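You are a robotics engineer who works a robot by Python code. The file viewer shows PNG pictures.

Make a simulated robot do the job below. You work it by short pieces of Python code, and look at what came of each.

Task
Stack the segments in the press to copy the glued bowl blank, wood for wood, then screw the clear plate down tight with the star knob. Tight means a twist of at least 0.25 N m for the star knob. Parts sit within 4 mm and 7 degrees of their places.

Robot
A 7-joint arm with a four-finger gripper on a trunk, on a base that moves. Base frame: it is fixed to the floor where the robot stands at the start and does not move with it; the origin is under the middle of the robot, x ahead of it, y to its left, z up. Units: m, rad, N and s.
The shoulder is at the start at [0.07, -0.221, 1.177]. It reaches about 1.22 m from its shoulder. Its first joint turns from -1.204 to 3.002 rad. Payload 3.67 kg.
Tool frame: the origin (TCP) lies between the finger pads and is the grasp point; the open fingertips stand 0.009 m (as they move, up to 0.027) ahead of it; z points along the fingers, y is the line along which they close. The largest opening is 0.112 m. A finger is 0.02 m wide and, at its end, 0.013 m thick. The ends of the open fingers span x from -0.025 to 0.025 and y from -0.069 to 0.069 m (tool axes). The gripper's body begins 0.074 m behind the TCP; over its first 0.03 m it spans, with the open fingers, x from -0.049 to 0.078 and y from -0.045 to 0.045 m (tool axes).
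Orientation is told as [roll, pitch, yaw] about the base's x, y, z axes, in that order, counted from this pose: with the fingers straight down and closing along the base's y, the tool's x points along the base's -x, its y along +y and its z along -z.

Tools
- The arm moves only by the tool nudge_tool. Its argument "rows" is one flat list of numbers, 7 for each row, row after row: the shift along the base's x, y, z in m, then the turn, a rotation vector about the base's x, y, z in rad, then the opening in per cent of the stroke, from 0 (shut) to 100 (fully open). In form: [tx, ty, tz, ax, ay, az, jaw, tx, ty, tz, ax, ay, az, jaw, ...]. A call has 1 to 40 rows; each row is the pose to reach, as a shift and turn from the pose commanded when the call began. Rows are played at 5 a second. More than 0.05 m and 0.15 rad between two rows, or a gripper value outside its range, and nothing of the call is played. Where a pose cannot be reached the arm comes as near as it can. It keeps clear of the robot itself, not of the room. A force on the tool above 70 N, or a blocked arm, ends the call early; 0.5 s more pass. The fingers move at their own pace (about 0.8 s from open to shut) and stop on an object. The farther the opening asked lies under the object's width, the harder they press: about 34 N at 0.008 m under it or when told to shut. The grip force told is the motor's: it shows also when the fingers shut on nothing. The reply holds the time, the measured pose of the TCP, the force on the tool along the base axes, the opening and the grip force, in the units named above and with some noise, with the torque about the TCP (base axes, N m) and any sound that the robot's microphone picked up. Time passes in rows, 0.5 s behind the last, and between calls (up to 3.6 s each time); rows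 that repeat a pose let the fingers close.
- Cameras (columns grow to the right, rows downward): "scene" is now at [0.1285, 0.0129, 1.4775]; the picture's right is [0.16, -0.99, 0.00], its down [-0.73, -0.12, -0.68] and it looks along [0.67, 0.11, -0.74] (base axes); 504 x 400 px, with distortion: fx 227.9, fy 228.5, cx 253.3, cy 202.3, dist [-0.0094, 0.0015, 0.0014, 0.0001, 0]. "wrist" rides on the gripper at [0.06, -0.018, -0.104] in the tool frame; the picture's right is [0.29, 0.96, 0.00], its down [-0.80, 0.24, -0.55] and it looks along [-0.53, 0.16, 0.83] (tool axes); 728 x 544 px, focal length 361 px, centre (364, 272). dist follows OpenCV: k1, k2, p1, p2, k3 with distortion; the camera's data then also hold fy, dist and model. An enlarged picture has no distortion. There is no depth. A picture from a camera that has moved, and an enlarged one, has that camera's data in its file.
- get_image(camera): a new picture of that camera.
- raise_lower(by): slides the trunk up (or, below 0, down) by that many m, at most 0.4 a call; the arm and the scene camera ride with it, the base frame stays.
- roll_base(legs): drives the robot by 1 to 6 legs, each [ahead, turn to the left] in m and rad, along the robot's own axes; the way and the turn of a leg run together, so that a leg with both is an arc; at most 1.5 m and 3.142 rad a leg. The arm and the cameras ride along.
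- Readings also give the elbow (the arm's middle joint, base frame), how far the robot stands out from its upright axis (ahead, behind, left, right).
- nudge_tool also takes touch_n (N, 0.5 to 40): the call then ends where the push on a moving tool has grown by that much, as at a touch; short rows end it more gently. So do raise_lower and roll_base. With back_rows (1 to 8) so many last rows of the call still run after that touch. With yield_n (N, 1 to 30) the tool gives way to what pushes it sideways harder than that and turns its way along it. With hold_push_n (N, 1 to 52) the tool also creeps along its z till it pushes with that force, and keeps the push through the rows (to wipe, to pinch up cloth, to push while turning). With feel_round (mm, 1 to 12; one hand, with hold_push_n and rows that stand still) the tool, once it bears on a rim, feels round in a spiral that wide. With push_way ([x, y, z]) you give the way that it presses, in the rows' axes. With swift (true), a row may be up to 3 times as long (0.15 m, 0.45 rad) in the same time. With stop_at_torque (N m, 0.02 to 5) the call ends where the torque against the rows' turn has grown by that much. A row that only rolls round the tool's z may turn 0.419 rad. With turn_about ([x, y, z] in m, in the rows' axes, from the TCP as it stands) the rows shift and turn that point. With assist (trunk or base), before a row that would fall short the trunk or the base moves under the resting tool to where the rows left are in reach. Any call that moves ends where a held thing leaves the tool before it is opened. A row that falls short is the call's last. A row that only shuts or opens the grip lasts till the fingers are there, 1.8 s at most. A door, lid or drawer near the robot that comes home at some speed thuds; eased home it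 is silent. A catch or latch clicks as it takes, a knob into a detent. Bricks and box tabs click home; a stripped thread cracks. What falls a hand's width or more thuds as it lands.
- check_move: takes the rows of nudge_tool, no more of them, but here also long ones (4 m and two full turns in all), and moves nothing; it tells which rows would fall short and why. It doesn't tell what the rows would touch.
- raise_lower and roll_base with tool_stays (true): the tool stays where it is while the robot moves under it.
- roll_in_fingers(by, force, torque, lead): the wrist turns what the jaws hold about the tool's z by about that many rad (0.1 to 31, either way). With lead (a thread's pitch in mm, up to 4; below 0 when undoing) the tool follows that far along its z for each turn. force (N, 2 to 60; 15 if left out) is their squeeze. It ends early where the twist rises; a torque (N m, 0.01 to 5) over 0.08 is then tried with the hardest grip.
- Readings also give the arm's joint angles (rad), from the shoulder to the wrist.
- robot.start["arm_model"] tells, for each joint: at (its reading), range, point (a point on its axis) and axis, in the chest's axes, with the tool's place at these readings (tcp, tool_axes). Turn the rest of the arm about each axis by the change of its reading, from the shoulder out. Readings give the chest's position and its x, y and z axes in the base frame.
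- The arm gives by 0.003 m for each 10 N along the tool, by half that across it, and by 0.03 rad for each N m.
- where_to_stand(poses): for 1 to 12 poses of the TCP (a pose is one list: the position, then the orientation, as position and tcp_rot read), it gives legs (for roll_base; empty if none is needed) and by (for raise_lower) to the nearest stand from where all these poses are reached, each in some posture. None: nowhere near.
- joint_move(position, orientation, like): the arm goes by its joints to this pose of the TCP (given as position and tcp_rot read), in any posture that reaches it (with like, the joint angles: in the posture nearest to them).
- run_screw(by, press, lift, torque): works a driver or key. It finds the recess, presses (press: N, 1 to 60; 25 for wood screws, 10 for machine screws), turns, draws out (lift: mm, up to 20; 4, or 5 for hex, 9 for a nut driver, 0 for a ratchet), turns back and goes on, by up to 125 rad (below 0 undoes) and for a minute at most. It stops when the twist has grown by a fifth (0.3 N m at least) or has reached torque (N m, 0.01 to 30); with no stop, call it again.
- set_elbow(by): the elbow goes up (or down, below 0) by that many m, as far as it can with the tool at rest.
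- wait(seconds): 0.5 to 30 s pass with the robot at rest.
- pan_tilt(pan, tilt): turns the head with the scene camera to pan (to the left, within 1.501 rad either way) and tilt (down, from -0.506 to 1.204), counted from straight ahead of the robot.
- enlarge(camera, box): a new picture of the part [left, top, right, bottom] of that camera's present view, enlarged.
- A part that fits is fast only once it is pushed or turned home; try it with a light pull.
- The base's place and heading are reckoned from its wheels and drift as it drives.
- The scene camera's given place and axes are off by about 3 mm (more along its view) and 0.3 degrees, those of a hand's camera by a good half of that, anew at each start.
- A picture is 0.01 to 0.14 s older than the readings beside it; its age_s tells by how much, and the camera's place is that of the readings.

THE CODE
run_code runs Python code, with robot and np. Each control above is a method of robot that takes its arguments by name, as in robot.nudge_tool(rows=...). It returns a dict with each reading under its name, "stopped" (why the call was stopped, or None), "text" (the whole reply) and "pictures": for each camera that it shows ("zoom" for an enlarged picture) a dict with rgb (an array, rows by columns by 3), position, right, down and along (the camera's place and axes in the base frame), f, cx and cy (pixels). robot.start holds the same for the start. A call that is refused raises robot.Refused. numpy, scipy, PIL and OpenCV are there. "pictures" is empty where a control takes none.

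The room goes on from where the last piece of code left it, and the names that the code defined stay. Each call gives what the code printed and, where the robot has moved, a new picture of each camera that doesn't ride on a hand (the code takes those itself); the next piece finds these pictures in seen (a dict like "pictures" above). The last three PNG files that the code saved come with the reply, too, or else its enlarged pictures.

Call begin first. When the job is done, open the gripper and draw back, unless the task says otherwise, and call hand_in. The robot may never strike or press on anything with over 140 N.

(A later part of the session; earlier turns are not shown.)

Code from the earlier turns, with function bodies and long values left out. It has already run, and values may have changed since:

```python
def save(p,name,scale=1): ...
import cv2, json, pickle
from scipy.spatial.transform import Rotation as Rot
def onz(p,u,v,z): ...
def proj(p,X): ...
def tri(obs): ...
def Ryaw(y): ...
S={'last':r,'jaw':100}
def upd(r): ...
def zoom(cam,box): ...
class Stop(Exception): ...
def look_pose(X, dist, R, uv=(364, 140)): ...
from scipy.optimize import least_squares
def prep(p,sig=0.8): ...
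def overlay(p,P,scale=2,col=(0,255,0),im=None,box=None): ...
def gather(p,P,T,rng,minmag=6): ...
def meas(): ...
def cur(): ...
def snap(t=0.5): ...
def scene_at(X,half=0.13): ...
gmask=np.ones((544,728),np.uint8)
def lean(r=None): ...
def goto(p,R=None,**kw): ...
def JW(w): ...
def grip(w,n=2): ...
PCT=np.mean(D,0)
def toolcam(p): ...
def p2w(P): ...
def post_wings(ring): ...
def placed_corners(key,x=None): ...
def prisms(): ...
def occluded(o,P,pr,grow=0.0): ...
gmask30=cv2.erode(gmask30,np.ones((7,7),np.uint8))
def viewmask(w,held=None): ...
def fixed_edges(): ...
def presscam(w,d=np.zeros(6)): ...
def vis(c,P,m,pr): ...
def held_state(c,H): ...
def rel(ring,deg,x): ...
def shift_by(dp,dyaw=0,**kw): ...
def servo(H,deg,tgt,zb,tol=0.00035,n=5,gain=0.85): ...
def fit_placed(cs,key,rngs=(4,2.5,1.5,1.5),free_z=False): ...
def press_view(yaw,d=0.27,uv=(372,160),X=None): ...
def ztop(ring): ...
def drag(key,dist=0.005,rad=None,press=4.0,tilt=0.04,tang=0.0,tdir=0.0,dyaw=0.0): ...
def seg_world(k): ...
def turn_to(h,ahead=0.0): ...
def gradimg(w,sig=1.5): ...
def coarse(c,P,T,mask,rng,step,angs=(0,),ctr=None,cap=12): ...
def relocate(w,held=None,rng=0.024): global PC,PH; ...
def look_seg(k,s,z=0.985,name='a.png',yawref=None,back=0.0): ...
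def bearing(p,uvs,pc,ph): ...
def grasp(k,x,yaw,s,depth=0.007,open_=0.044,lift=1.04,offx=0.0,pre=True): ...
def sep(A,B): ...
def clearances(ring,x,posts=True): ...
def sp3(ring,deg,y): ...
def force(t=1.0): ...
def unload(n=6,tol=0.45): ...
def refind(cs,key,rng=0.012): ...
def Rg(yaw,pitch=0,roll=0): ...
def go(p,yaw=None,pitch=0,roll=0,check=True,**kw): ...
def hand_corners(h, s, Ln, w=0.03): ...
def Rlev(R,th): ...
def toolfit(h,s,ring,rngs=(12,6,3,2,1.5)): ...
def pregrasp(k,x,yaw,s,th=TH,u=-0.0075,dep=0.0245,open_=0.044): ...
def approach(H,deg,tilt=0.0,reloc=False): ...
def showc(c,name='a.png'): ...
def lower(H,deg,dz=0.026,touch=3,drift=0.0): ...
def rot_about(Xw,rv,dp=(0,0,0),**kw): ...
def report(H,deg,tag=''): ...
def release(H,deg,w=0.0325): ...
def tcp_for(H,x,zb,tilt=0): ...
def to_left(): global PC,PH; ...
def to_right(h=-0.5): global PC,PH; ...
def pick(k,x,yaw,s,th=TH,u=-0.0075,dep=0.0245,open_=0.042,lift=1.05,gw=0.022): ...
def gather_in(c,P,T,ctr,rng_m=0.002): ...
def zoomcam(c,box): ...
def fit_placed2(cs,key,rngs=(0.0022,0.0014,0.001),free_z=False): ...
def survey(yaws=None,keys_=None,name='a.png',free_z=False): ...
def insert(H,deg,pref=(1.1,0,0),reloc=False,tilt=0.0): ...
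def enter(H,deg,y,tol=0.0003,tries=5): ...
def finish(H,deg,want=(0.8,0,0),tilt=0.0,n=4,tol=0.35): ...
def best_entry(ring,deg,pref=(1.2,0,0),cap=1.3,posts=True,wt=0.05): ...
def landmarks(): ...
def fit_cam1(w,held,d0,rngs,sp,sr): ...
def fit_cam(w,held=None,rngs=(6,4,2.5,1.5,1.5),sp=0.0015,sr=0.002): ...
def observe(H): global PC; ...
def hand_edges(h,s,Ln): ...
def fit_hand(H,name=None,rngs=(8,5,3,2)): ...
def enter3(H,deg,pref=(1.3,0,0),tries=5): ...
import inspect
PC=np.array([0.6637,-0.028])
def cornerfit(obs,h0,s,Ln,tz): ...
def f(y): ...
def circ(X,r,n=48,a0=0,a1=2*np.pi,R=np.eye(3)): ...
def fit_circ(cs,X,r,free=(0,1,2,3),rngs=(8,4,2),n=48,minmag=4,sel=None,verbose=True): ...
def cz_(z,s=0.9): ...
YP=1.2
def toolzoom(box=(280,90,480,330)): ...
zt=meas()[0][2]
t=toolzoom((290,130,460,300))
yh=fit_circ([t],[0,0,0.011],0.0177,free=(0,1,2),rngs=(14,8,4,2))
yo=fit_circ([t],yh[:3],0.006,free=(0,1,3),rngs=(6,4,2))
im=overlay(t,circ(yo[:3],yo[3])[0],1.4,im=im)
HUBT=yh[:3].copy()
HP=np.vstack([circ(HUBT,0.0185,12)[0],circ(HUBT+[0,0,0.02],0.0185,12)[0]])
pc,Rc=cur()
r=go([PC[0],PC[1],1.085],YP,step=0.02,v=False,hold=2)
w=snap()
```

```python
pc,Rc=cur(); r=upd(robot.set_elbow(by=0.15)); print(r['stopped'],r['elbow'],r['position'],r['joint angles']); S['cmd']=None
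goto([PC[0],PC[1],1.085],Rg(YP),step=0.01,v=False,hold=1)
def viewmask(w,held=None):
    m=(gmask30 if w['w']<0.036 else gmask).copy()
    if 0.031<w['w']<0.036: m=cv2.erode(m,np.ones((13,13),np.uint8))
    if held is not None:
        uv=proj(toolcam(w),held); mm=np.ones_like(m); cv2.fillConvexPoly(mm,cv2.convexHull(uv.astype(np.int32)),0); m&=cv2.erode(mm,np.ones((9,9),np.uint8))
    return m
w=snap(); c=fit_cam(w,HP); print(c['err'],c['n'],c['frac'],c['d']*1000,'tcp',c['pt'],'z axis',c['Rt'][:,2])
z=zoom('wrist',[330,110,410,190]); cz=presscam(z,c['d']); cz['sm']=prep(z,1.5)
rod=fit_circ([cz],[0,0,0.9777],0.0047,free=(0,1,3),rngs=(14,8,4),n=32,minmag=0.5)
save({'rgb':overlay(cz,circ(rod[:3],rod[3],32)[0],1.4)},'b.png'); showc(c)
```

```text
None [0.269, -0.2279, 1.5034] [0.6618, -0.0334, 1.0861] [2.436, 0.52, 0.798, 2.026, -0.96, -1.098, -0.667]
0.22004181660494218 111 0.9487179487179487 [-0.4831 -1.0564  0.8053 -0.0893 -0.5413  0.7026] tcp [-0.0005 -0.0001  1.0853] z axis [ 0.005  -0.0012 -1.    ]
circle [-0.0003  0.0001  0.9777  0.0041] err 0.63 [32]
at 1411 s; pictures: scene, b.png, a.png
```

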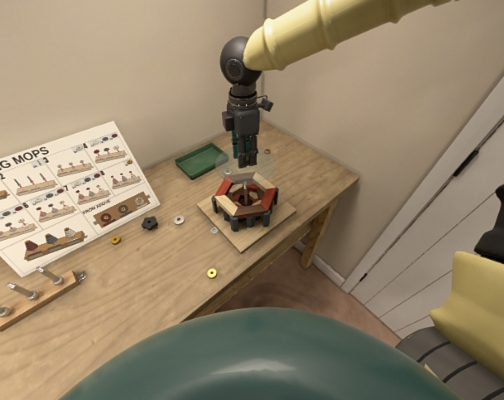

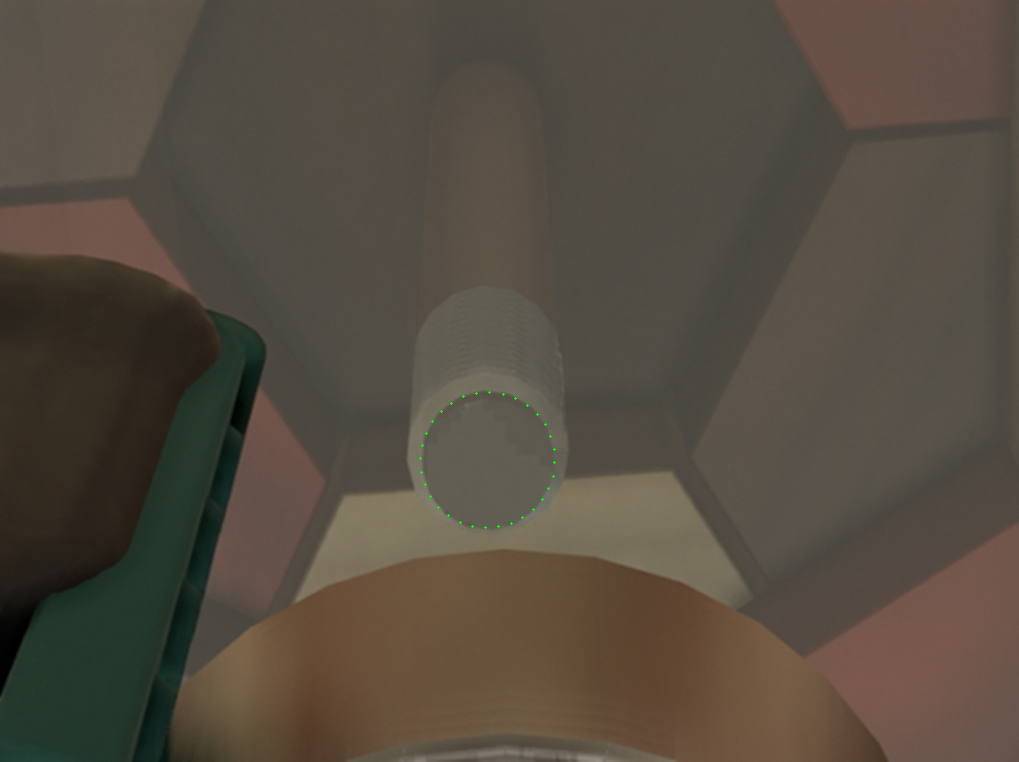

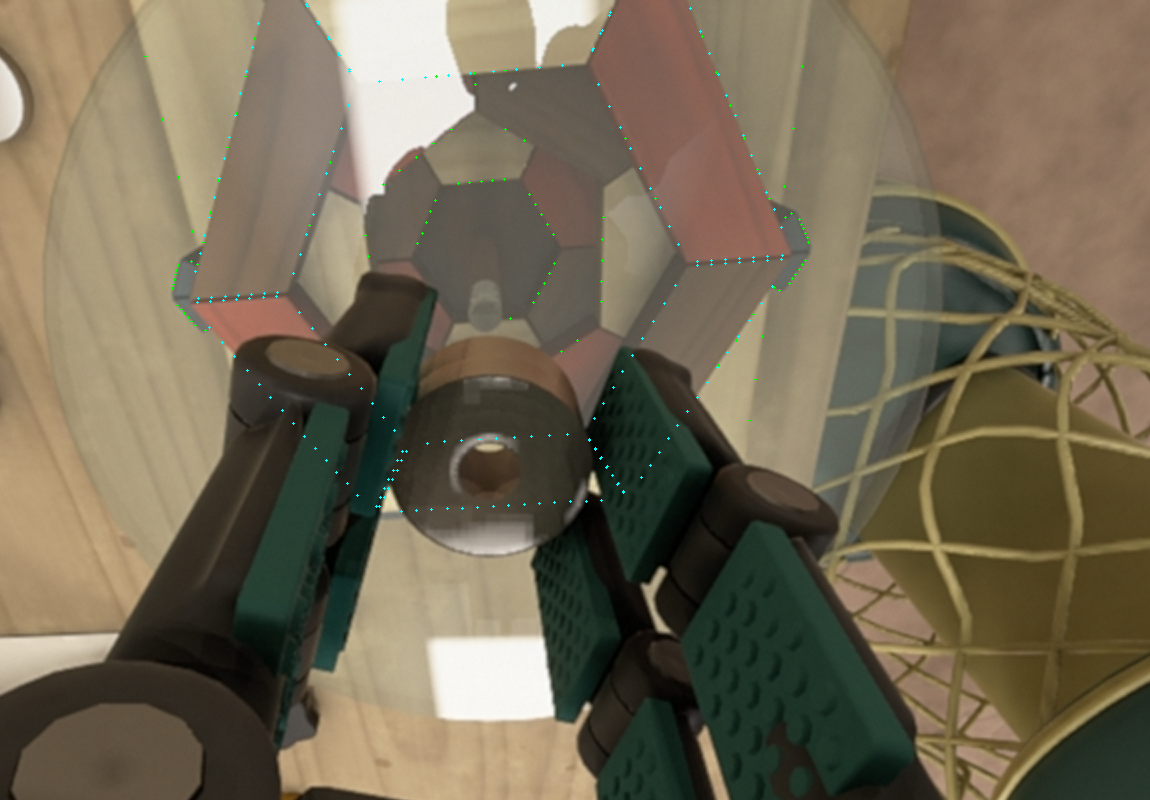

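```python
ROD=np.array([-0.0002,0.0001,0.9777]); PB=np.array([HUBT[0],HUBT[1],0.0383])
def pobs(tag='',held=None,pt=None):
    w=snap(); c=fit_cam(w,HP if held is None else held); X=c['pt']+c['Rt']@(PB if pt is None else pt)
    print(tag,'xy mm',((X-ROD)[:2]*1000).round(2),'z %.4f'%X[2],'axis',c['Rt'][:2,2].round(4),'err %.2f n %d'%(c['err'],c['n']),'F',S['last']['mean force'],'T',S['last']['ft_torque'],'tcp z',S['last']['position'][2]); return X,c
def pservo(z,tol=0.0004,n=5,**kw):
    for i in range(n):
        X,c=pobs(' servo',**kw); e=np.r_[(ROD-X)[:2],z-X[2]]
        if np.linalg.norm(e[:2])<tol and abs(e[2])<0.001: break
        if c['err']>0.6 or np.linalg.norm(e[:2])>0.006: raise Stop('poor fit')
        shift_by(e*[0.8,0.8,1],step=0.005,touch_n=5)
    return X,c
X,c=pservo(0.9905,tol=0.001); X,c=pservo(0.9805)
r=shift_by([0,0,-0.012],step=0.0008,touch_n=2.0,ok=True); X,c=pobs('in'); showc(c)
```

```text
servo xy mm [-0.51 -0.36] z 1.0469 axis [ 0.0051 -0.0013] err 0.20 n 112 F [-0.06, 0.3, -2.42] T [0.01, -0.01, 0.0] tcp z 1.0856
 servo xy mm [0.08 0.45] z 0.9899 axis [0.0046 0.    ] err 0.28 n 102 F [0.42, -0.26, -2.48] T [0.01, -0.02, 0.03] tcp z 1.0275
 servo xy mm [0.1  0.42] z 0.9899 axis [ 0.0048 -0.0001] err 0.27 n 103 F [0.1, 0.04, -2.75] T [0.01, -0.01, -0.02] tcp z 1.0275
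 servo xy mm [0.99 0.03] z 0.9807 axis [ 0.0046 -0.0029] err 0.28 n 98 F [-0.53, 0.08, -2.5] T [-0.01, -0.02, 0.01] tcp z 1.0192
 servo xy mm [ 0.64 -0.32] z 0.9805 axis [ 0.0045 -0.0031] err 0.25 n 98 F [-0.08, -0.02, -2.45] T [0.02, -0.01, 0.0] tcp z 1.0203
 servo xy mm [-0.1  -0.33] z 0.9804 axis [ 0.0051 -0.0005] err 0.26 n 95 F [0.1, 0.02, -2.52] T [0.0, -0.02, -0.04] tcp z 1.0182
t 1421.9 p [ 0.6593 -0.0317  1.013 ] rot [-0.005 -0.001  1.201] F [0.1, 1.0, -1.6] T [0.01, -0.03, -0.02] w 0.0334 g 31.8 stop: stopped in row 11: the force on the tool changed by as much as was asked; the commanded pose now lies on the row's line, as far along as the tool got
in xy mm [-0.7 -0.2] z 0.9745 axis [0.0058 0.0005] err 0.28 n 93 F [0.41, 0.55, -1.52] T [0.03, -0.03, 0.0] tcp z 1.013
at 1422 s; pictures: scene, a.png
```

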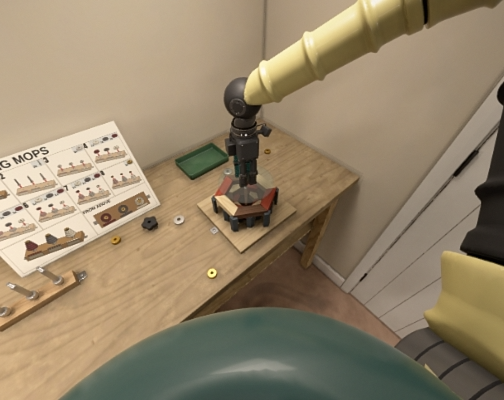

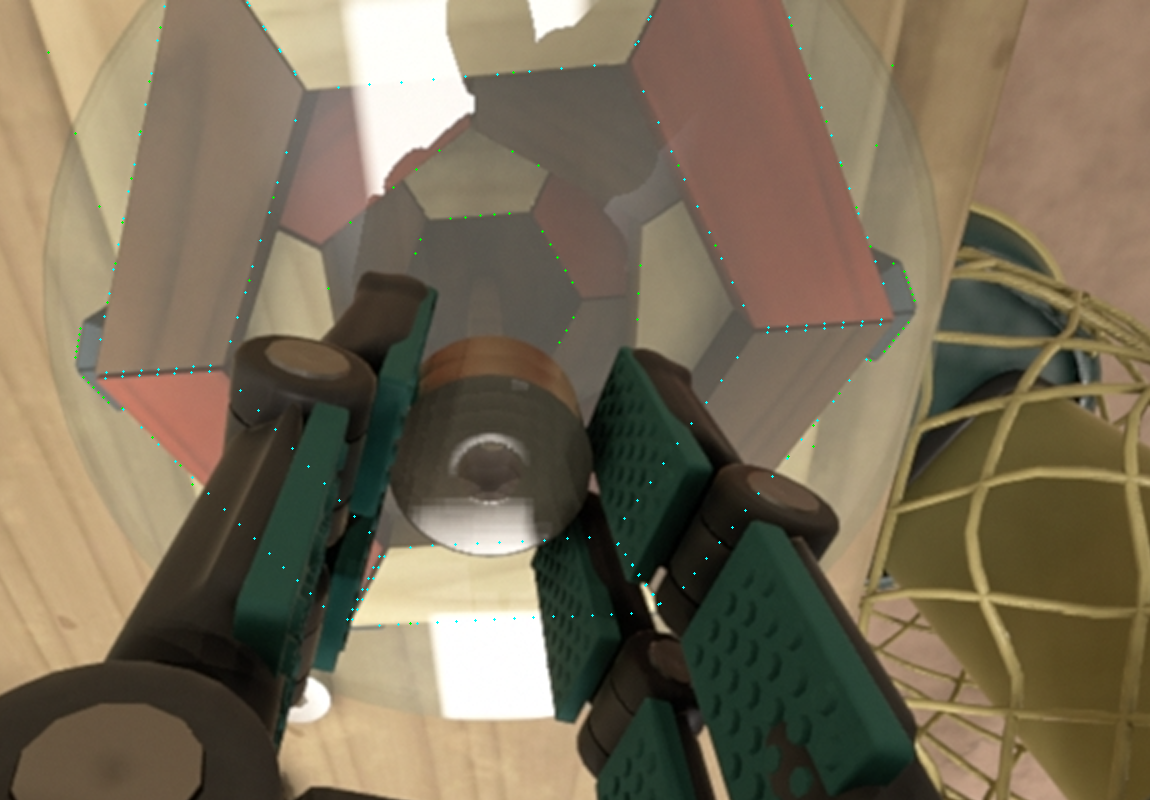

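```python
shift_by([0.0005,0.0004,0],step=0.001); X,c=pobs('eased')
for i in range(3):
    r=shift_by([0,0,-0.008],step=0.001,touch_n=3.0,ok=True); X,c=pobs('down')
    if r['stopped']: break
    e=(ROD-X)[:2]
    if np.linalg.norm(e)>0.0005: shift_by(np.r_[e*0.6,0],step=0.001)
showc(c)
```

```text
eased xy mm [-0.06  0.45] z 0.9743 axis [0.0044 0.0001] err 0.25 n 95 F [0.48, 0.0, -2.61] T [0.01, 0.0, 0.02] tcp z 1.0121
t 1424.6 p [ 0.6598 -0.0306  1.0116] rot [-0.005 -0.001  1.201] F [0.9, 0.9, -2.9] T [0.02, -0.02, 0.01] w 0.0334 g 31.4 stop: stopped in row 3: the force on the tool changed by as much as was asked; the commanded pose now lies on the row's line, as far along as the tool got
down xy mm [-0.2   0.79] z 0.9735 axis [0.0062 0.0006] err 0.27 n 95 F [0.75, 0.94, -2.62] T [0.01, -0.04, 0.01] tcp z 1.0116
at 1425 s; pictures: scene, a.png
```

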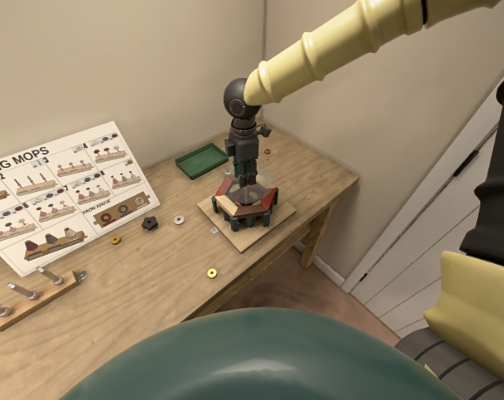

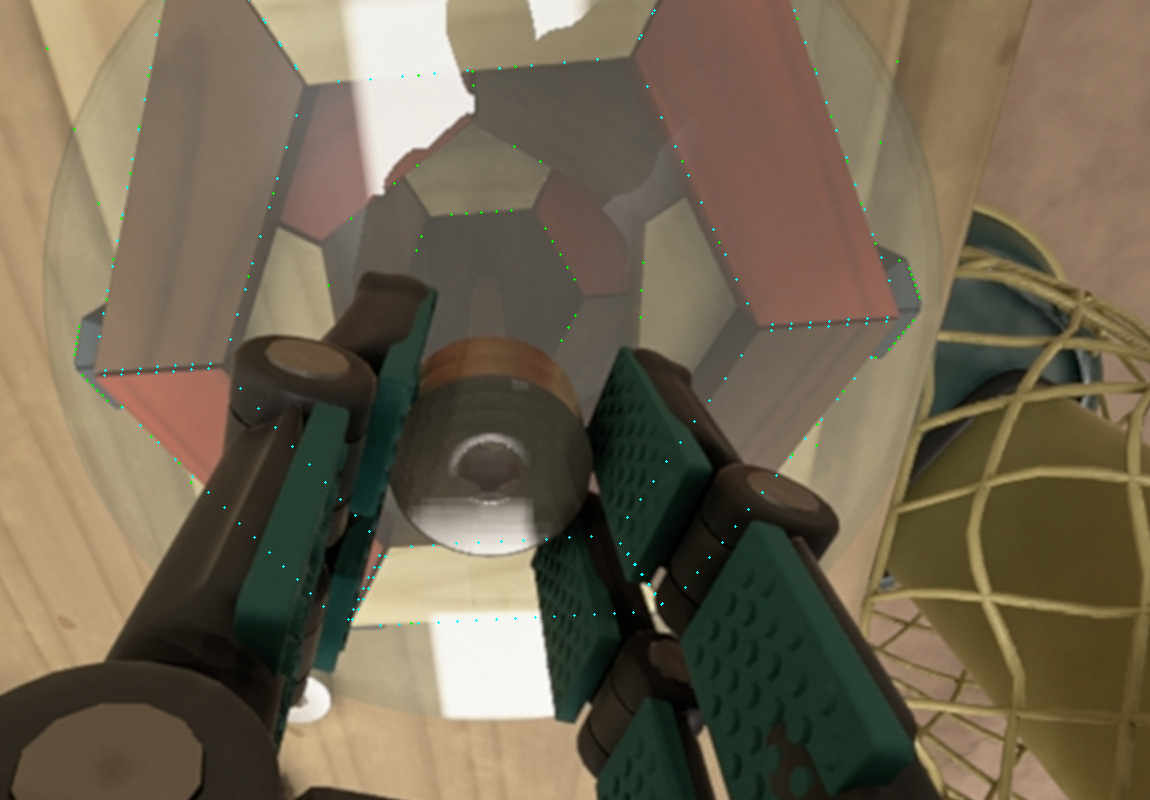

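```python
def follow(th=0.5,gain=0.0005,n=3):
    for i in range(n):
        F=force(0.6)
        if np.linalg.norm(F[:2])<th: break
        d=F[:2]/np.linalg.norm(F[:2])*min(0.0008,0.0002+gain*np.linalg.norm(F[:2]))
        pc,Rc=cur(); goto(pc+np.r_[d,0],Rc,v=False)
    return F
follow(); X,c=pobs('eased')
for i in range(8):
    if X[2]<0.941: break
    r=shift_by([0,0,-min(0.007,X[2]-0.9395)],step=0.001,touch_n=4.0,ok=True); X,c=pobs('down')
    if S['last']['mean force'][2]>0.5: break
    follow()
showc(c)
```

```text
eased xy mm [1.06 1.8 ] z 0.9734 axis [ 0.0056 -0.0015] err 0.29 n 97 F [-0.02, -0.07, -2.64] T [-0.02, 0.0, 0.0] tcp z 1.0107
down xy mm [1.09 1.34] z 0.9671 axis [ 0.0035 -0.0001] err 0.30 n 96 F [-1.44, -0.12, -2.19] T [0.01, 0.03, 0.03] tcp z 1.0057
down xy mm [-0.43  1.09] z 0.9604 axis [ 0.0054 -0.0008] err 0.28 n 95 F [0.19, 0.02, -2.68] T [0.01, 0.03, -0.03] tcp z 0.9985
down xy mm [-0.3  1.7] z 0.9523 axis [0.0047 0.    ] err 0.28 n 92 F [-0.2, -0.01, -2.88] T [-0.01, 0.0, 0.02] tcp z 0.9903
down xy mm [-0.25  1.23] z 0.9450 axis [0.005  0.0002] err 0.32 n 92 F [0.07, -0.19, -2.4] T [-0.02, -0.03, 0.0] tcp z 0.9838
down xy mm [0.18 1.89] z 0.9394 axis [ 0.005  -0.0012] err 0.44 n 85 F [-0.22, 0.12, -2.26] T [0.0, -0.03, 0.0] tcp z 0.977
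at 1444 s; pictures: scene, a.png
```

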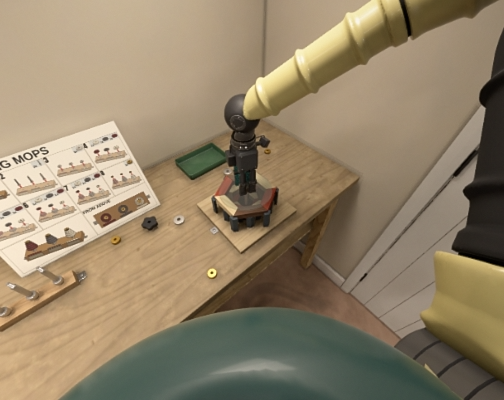

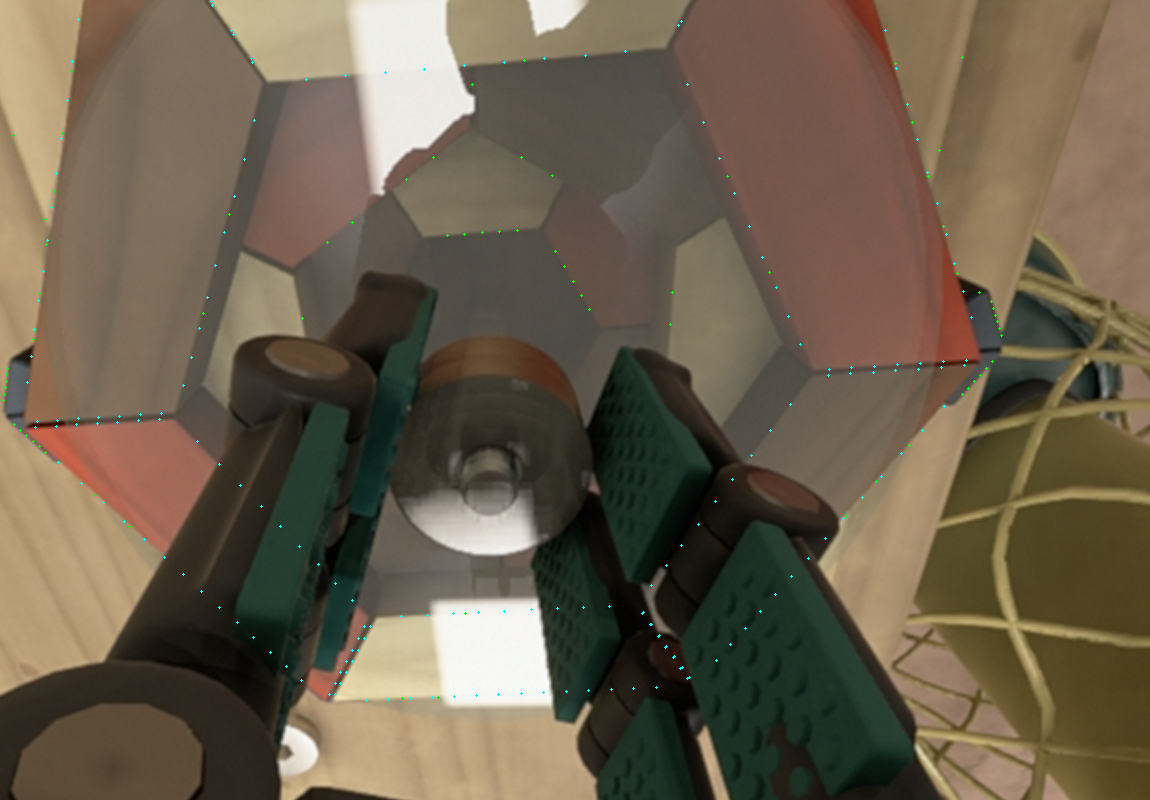

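```python
for i in range(4):
    r=shift_by([0,0,-0.005],step=0.0005,touch_n=2.5,ok=True); X,c=pobs('down')
    if S['last']['mean force'][2]>-0.6: break
print(force())
showc(c)
```

```text
down xy mm [0.27 0.85] z 0.9356 axis [ 0.0047 -0.    ] err 0.46 n 89 F [-0.21, 0.29, -2.33] T [0.01, -0.01, 0.03] tcp z 0.9742
t 1448.5 p [ 0.66   -0.0309  0.9704] rot [-0.008 -0.001  1.2  ] F [-0.6, 1.0, -2.0] T [-0.03, 0.0, -0.01] w 0.0334 g 31.5 stop: stopped in row 5: the force on the tool changed by as much as was asked; the commanded pose now lies on the row's line, as far along as the tool got
down xy mm [0.35 1.46] z 0.9341 axis [0.0021 0.0038] err 0.46 n 86 F [0.05, 0.56, -2.16] T [-0.06, -0.11, 0.04] tcp z 0.9709
t 1450.4 p [ 0.6598 -0.0312  0.9707] rot [-0.001 -0.003  1.201] F [-0.4, 0.4, -1.0] T [-0.05, -0.13, 0.0] w 0.0334 g 32.1 stop: stopped in row 5: the force on the tool changed by as much as was asked; the commanded pose now lies on the row's line, as far along as the tool got
down xy mm [0.12 1.48] z 0.9340 axis [0.0026 0.0036] err 0.47 n 84 F [-0.36, 0.29, -0.57] T [-0.04, -0.12, -0.01] tcp z 0.9707
[ 0.07  0.43 -1.26]
at 1452 s; pictures: scene, a.png
```

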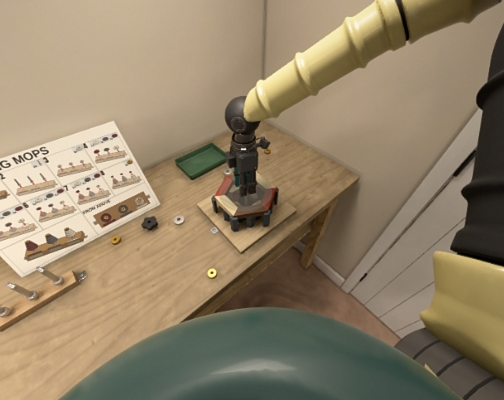

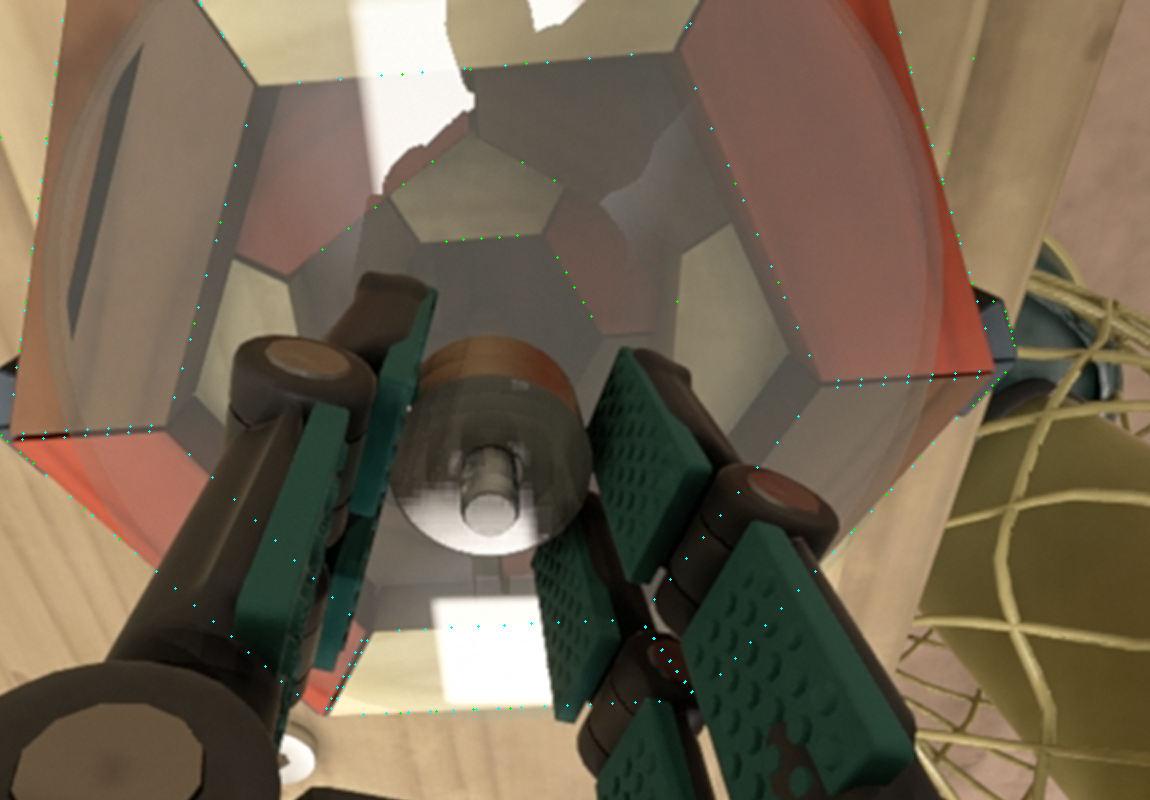

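```python
def ft(n=4):
    Fs=[];Ts=[]
    for i in range(n):
        r=upd(robot.wait(seconds=0.5)); Fs.append(r['mean force']); Ts.append(r['ft_torque'])
    return np.mean(Fs,0),np.mean(Ts,0)
for i in range(6):
    F,T=ft(3); print('F',F.round(2),'T',T.round(3),meas()[0][2],S['last']['tcp_rot'])
    if F[2]>-0.5 and np.linalg.norm(T[:2])<0.06: break
    pc,Rc=cur(); rv=np.r_[np.clip(T[:2]*0.05,-0.006,0.006),0] if np.linalg.norm(T[:2])>0.04 else np.zeros(3)
    Xp=pc+Rc@PB; dR=Rot.from_rotvec(rv).as_matrix()
    d=np.r_[np.where(np.abs(F[:2])>0.5,F[:2]/4000,0),-0.0005 if F[2]<0 else 0]
    goto(Xp+dR@(pc-Xp)+d,dR@Rc,v=False,hold=1)
X,c=pobs('seated'); showc(c)
```

```text
F [-0.12  0.12 -1.11] T [-0.07  -0.097 -0.003] 0.9707 [-0.001, -0.004, 1.199]
F [ 0.59  0.1  -0.6 ] T [ 0.053  0.083 -0.01 ] 0.9707 [-0.007, -0.002, 1.201]
F [-0.19  0.87  0.89] T [-0.12  -0.183  0.027] 0.9708 [-0.006, -0.002, 1.203]
F [ 2.35 -0.88  0.93] T [-0.03  -0.003  0.023] 0.9707 [-0.008, 0.0, 1.204]
seated xy mm [-0.33  1.46] z 0.9336 axis [ 0.0055 -0.0034] err 0.34 n 76 F [2.6, -0.94, 0.24] T [-0.03, -0.03, 0.0] tcp z 0.9707
at 1460 s; pictures: scene, a.png
```

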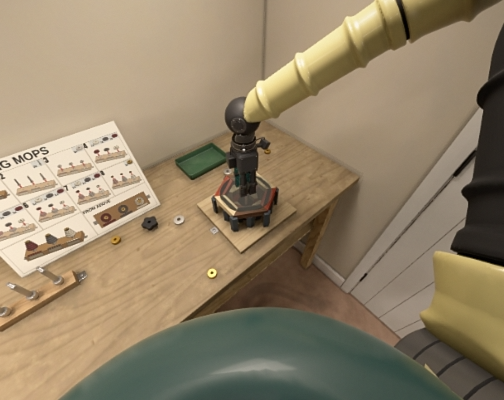

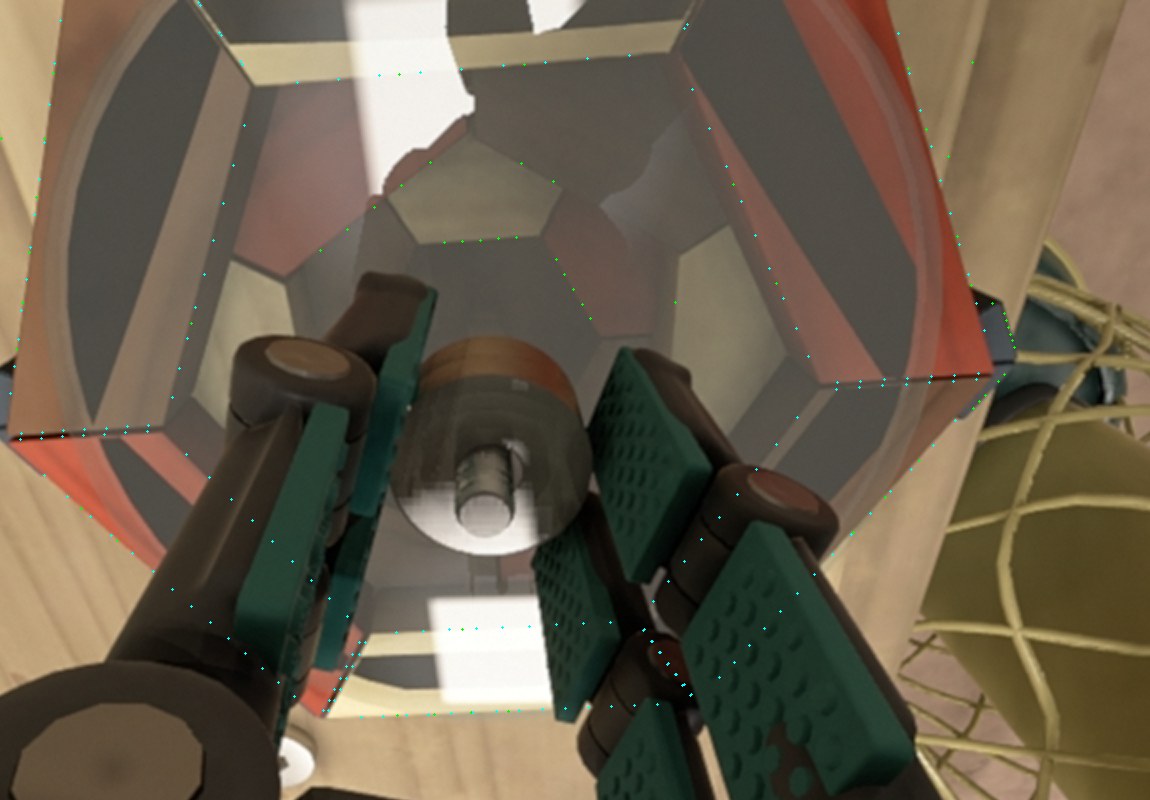

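```python
for i in range(4):
    F=force(); print(F)
    if np.linalg.norm(F[:2])<0.8: break
    pc,Rc=cur(); goto(pc+np.r_[F[:2]/5000,0],Rc,v=False)
r=grip(0.040,3); print(r['gripper_width'],r['grip_force'],force())
shift_by([0,0,0.03],step=0.003,touch_n=3); goto(np.r_[cur()[0][:2],1.05],step=0.02,v=False)
RV=[]
for i,yw in enumerate([1.2,-0.4]):
    c=press_view(yw,X=np.r_[PC,0.94],d=0.27); z=zoom('wrist',[230,40,510,300]); z2=zoom('wrist',[335,135,415,235]); RV.append((c,z,z2)); save(z,'ab'[i]+'.png',1.4)
save(z2,'c.png')
```

```text
[ 2.65 -0.73  0.78]
[-0.88 -0.88  0.72]
[-0.09  0.02 -2.24]
0.0402 0.0 [-0.2   0.2  -0.09]
view err 0.15 n 78 [-0.  -1.3 -0.   0.2 -1.7  3.1]
view err 0.12 n 78 [-0.1 -0.6  0.3  0.1 -0.8  2.3]
at 1476 s; pictures: scene, a.png, b.png, c.png
```

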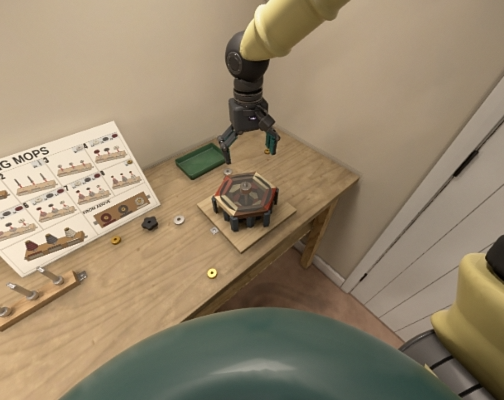

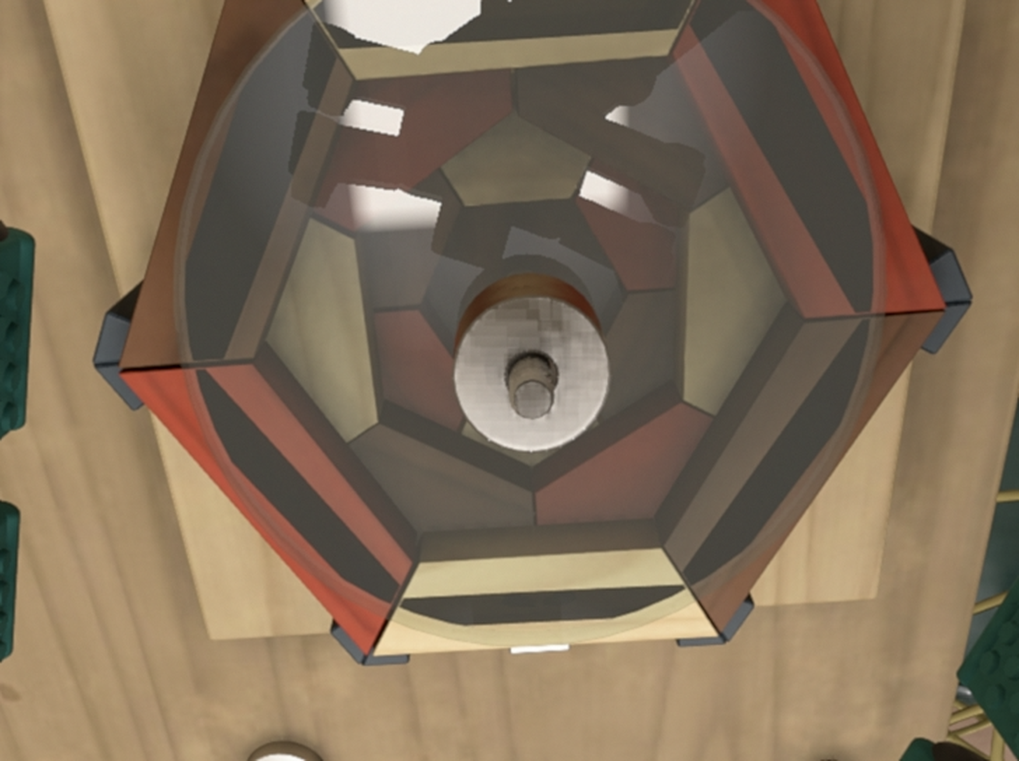

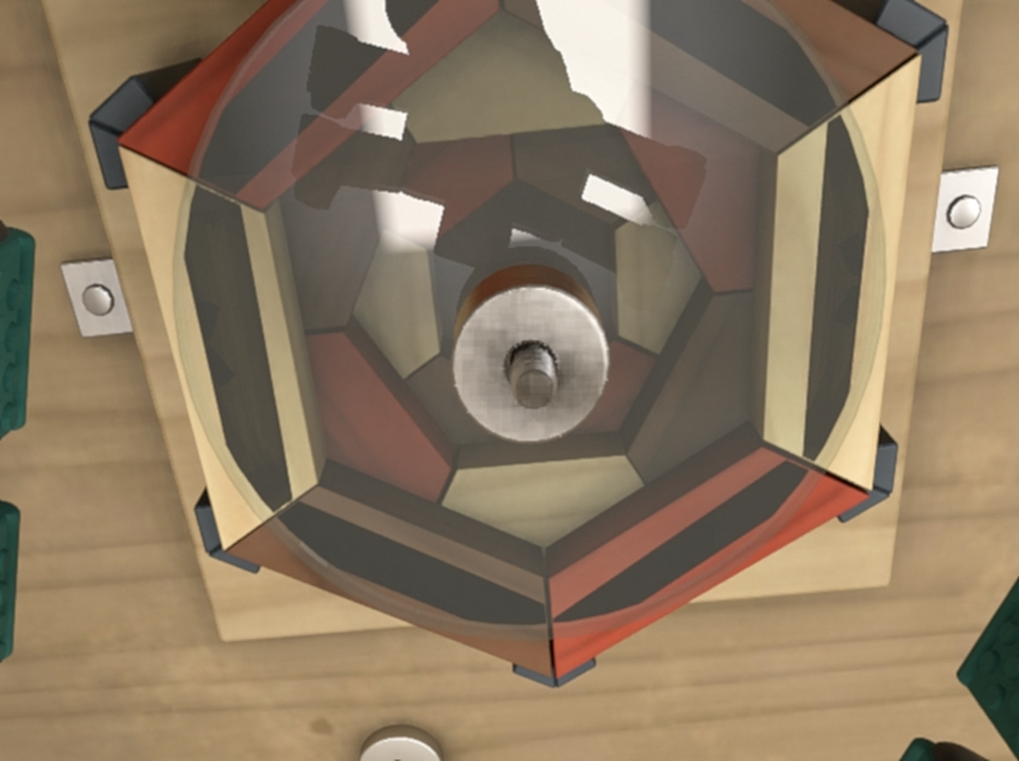

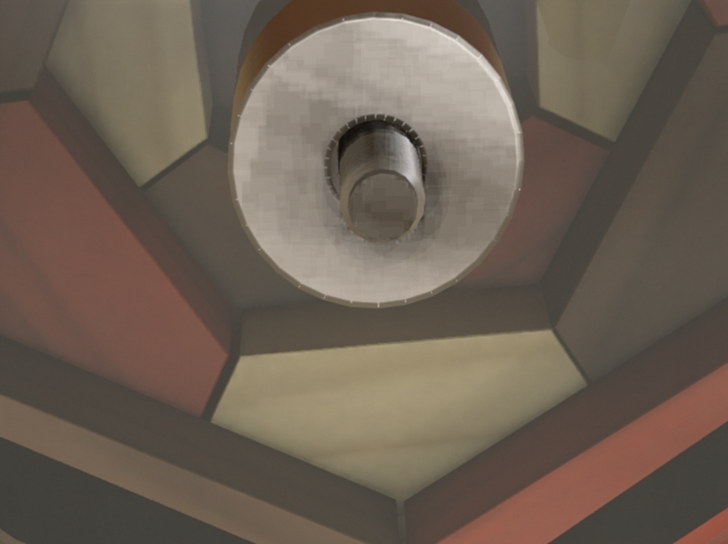

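```python
def pcz(z,c,s=1.2):
    q=presscam(z,c['d']); q['sm']=prep(z,s); return q
cs=[pcz(z2,c) for c,z,z2 in RV]
hubP=fit_circ(cs,[0,0.0005,0.962],0.0177,rngs=(14,8,4,3),minmag=1)
rodP=fit_circ(cs,[0,0.0005,0.9765],0.0041,rngs=(10,6,3,2),n=32,minmag=0.7)
ims=[]
for q in cs:
    im=overlay(q,circ(hubP[:3],hubP[3])[0],1.0); ims.append(overlay(q,circ(rodP[:3],rodP[3],24)[0],1.0,im=im)[:350,200:560])
save({'rgb':np.hstack(ims)},'c.png',1.6)
XK=p2w([0.153,0.282,0.86])[0]; print(XK)
KV=[]
go([0.72,0.15,1.06],0.0,v=False,step=0.03)
for i,yw in enumerate([0.0,1.3]):
    p=look_pose(XK,0.27,Ryaw(yw),uv=(372,170)); print(p)
    go([p[0],p[1],max(p[2],1.02)],yw,jaw=JW(0.08),v=False,step=0.03); w=snap(); z=zoom('wrist',[300,100,440,230]); KV.append((w,z)); save(z,'ab'[i]+'.png',1.4)
```

```text
circle [-0.0005 -0.0003  0.9633  0.0174] err 1.08 [47, 44]
circle [-0.0001  0.      0.9778  0.0041] err 0.59 [27, 24]
[0.8163 0.2475 0.86  ]
[0.7989 0.2363 1.013 ]
[0.8224 0.2277 1.013 ]
at 1483 s; pictures: scene, c.png, a.png, b.png
```

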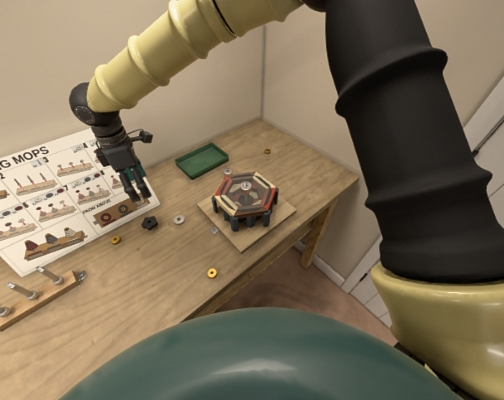

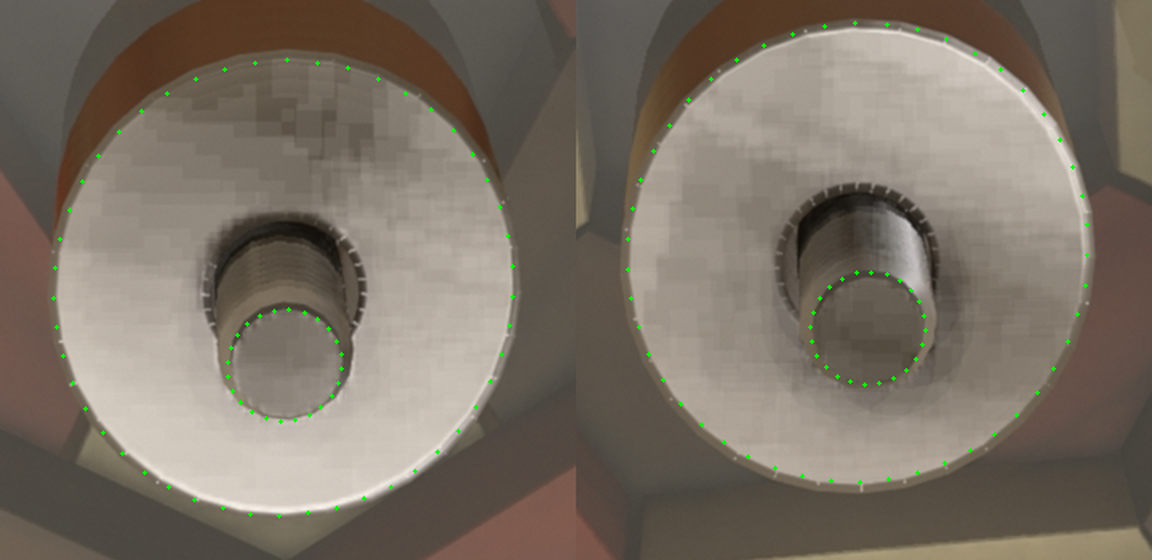

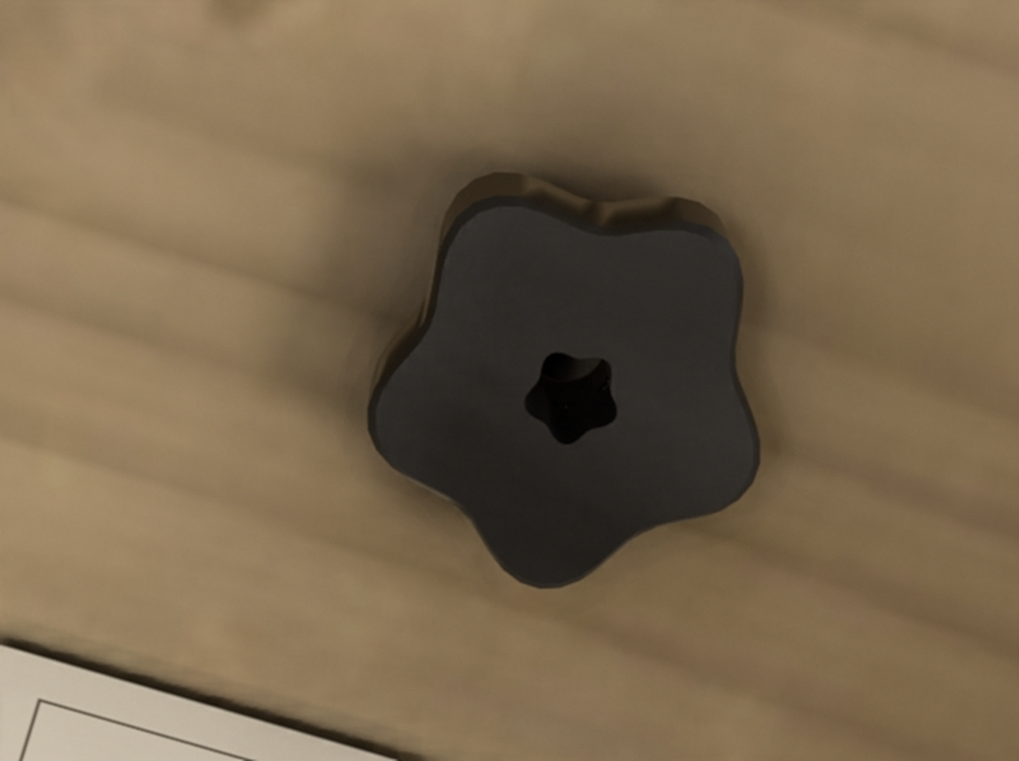

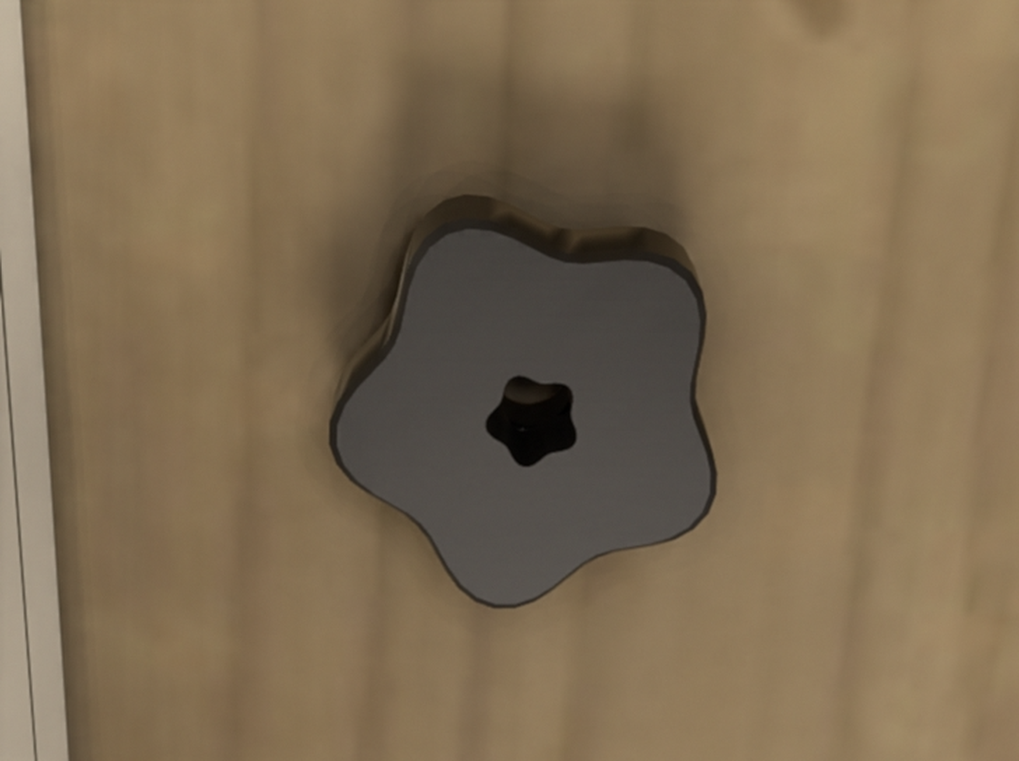

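```python
def star(y,n=80,inner=False):
    # y: x,y,z,phi,r0,a,b
    a=(np.arange(n)+0.5)*2*np.pi/n
    def P(a): 
        r=y[4]+y[5]*np.cos(5*a)+y[6]*np.cos(10*a); return np.stack([y[0]+r*np.cos(a+y[3]),y[1]+r*np.sin(a+y[3]),y[2]+0*a],1)
    p=P(a); T=P(a+1e-4)-p; return p,T/np.linalg.norm(T,axis=1)[:,None]
def fit_star(cs,y,free=range(7),rngs=(12,6,3),minmag=1,sel=None,n=80):
    y=np.array(y,float); free=list(free)
    for rng in rngs:
        G=[]
        for c in cs:
            P,T=star(y,n); q,nn,ok=gather(c,P,T,rng,minmag)
            if sel is not None: ok&=sel(c,P)
            G.append((q,nn,ok))
        def f(v):
            yy=y.copy(); yy[free]=v; P,T=star(yy,n); e=np.concatenate([((proj(c,P[ok])-q[ok])*nn[ok]).sum(1) for c,(q,nn,ok) in zip(cs,G)])
            return np.sign(e)*np.sqrt(2*(np.sqrt(1+e*e)-1))
        s=least_squares(f,y[free],x_scale=1e-3); y[free]=s.x
    print('star',(y*1000).round(2),'err %.2f'%np.median(abs(s.fun)),[int(g[2].sum()) for g in G]); return y
ck=[cz_(z,1.0) for w,z in KV]
X,e=tri([(ck[0],571/1.4,398/1.4),(ck[1],531/1.4,421/1.4)]); print(X,e)
t_=onz(ck[1],502/1.4,607/1.4,X[2])-X; ph=np.arctan2(t_[1],t_[0]); print(t_,np.linalg.norm(t_),ph)
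kh=fit_star(ck,[*X,ph,0.005,0.0006,0],rngs=(6,3,2),n=40)
ko=fit_star(ck,[*kh[:4],np.linalg.norm(t_)-0.0027,0.0027,0],rngs=(10,5,3))
ims=[]
for q in ck:
    im=overlay(q,star(ko)[0],1.0); ims.append(overlay(q,star(kh,40)[0],1.0,im=im)[100:460,210:570])
save({'rgb':np.hstack(ims)},'c.png',1.5)
save(scene_at(X,0.05),'b.png',2)
# slanting look from the robot's side
R=Rg(0.2,-0.55); p=look_pose(X-[0,0,0.01],0.23,R,uv=(364,215)); print(p, p+R@PCT)
```

```text
[0.8156 0.251  0.868 ] [array([-1. , -1.2]), array([-0.8,  1.4])]
[0.0027 0.0243 0.    ] 0.024416938294163304 1.4618228062100802
star [ 815.49  251.08  867.79 1418.46    5.25    0.57    0.02] err 0.91 [31, 30]
star [ 815.29  250.58  869.48 1405.56   22.12    2.69    0.04] err 0.84 [53, 77]
[0.7371 0.2255 0.931 ] [0.6386 0.186  0.9887]
at 1483 s; pictures: c.png, b.png
```

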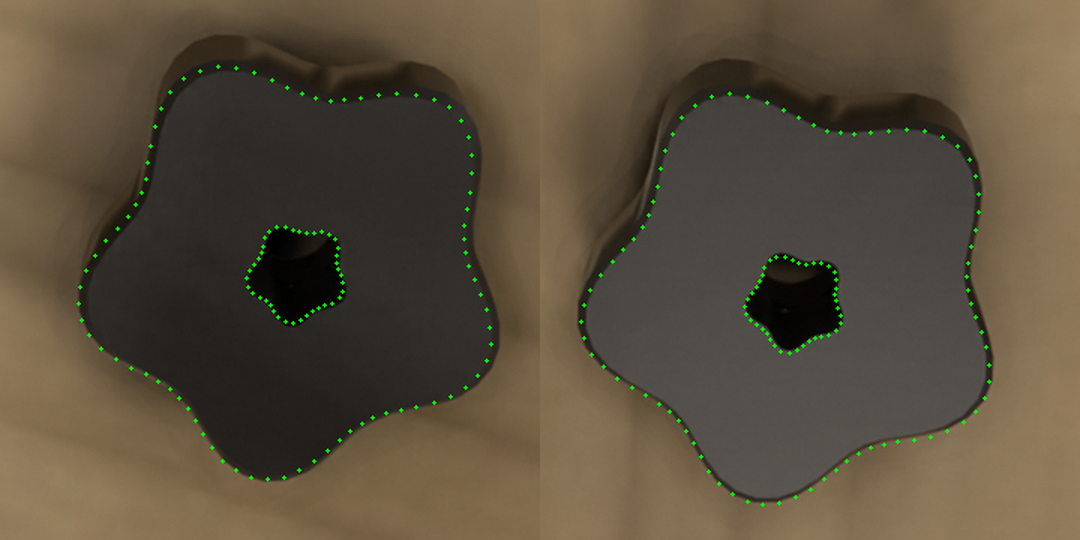

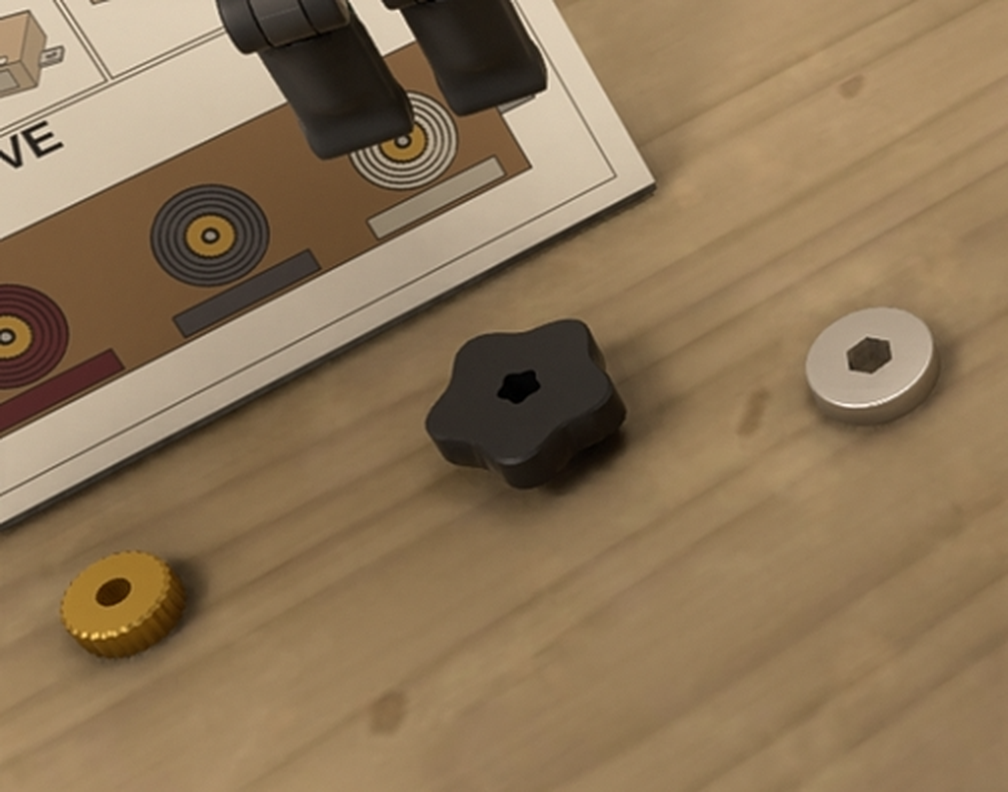

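```python
go([0.76,0.225,1.02],0.2,v=False,step=0.03)
r=go(p,0.2,-0.55,jaw=100,v=False,step=0.02,touch_n=6); print(r['elbow'],r['joint angles'])
w=snap(); z=zoom('wrist',[300,150,430,270]); KV.append((w,z)); ck.append(cz_(z,1.0))
im=np.clip(np.asarray(z['rgb']).astype(float)/255,0,1)**0.6*255; save({'rgb':im},'a.png',1.4)
kh=fit_star(ck,kh,rngs=(8,4,2),n=40); ko=fit_star(ck,np.r_[kh[:4],ko[4:]],rngs=(6,4,3))
go([0.76,0.225,1.02],0.2,0,v=False,step=0.02)
```

```text
[0.471, -0.126, 1.4393] [2.164, 0.141, 0.929, 2.203, -2.089, -0.689, 1.613]
star [ 815.45  251.16  867.1  1387.79    5.16    0.62    0.05] err 0.91 [26, 34, 9]
star [ 815.62  251.49  866.3  1399.18   22.7     2.77    0.03] err 1.05 [60, 67, 35]
at 1493 s; pictures: scene, a.png
```

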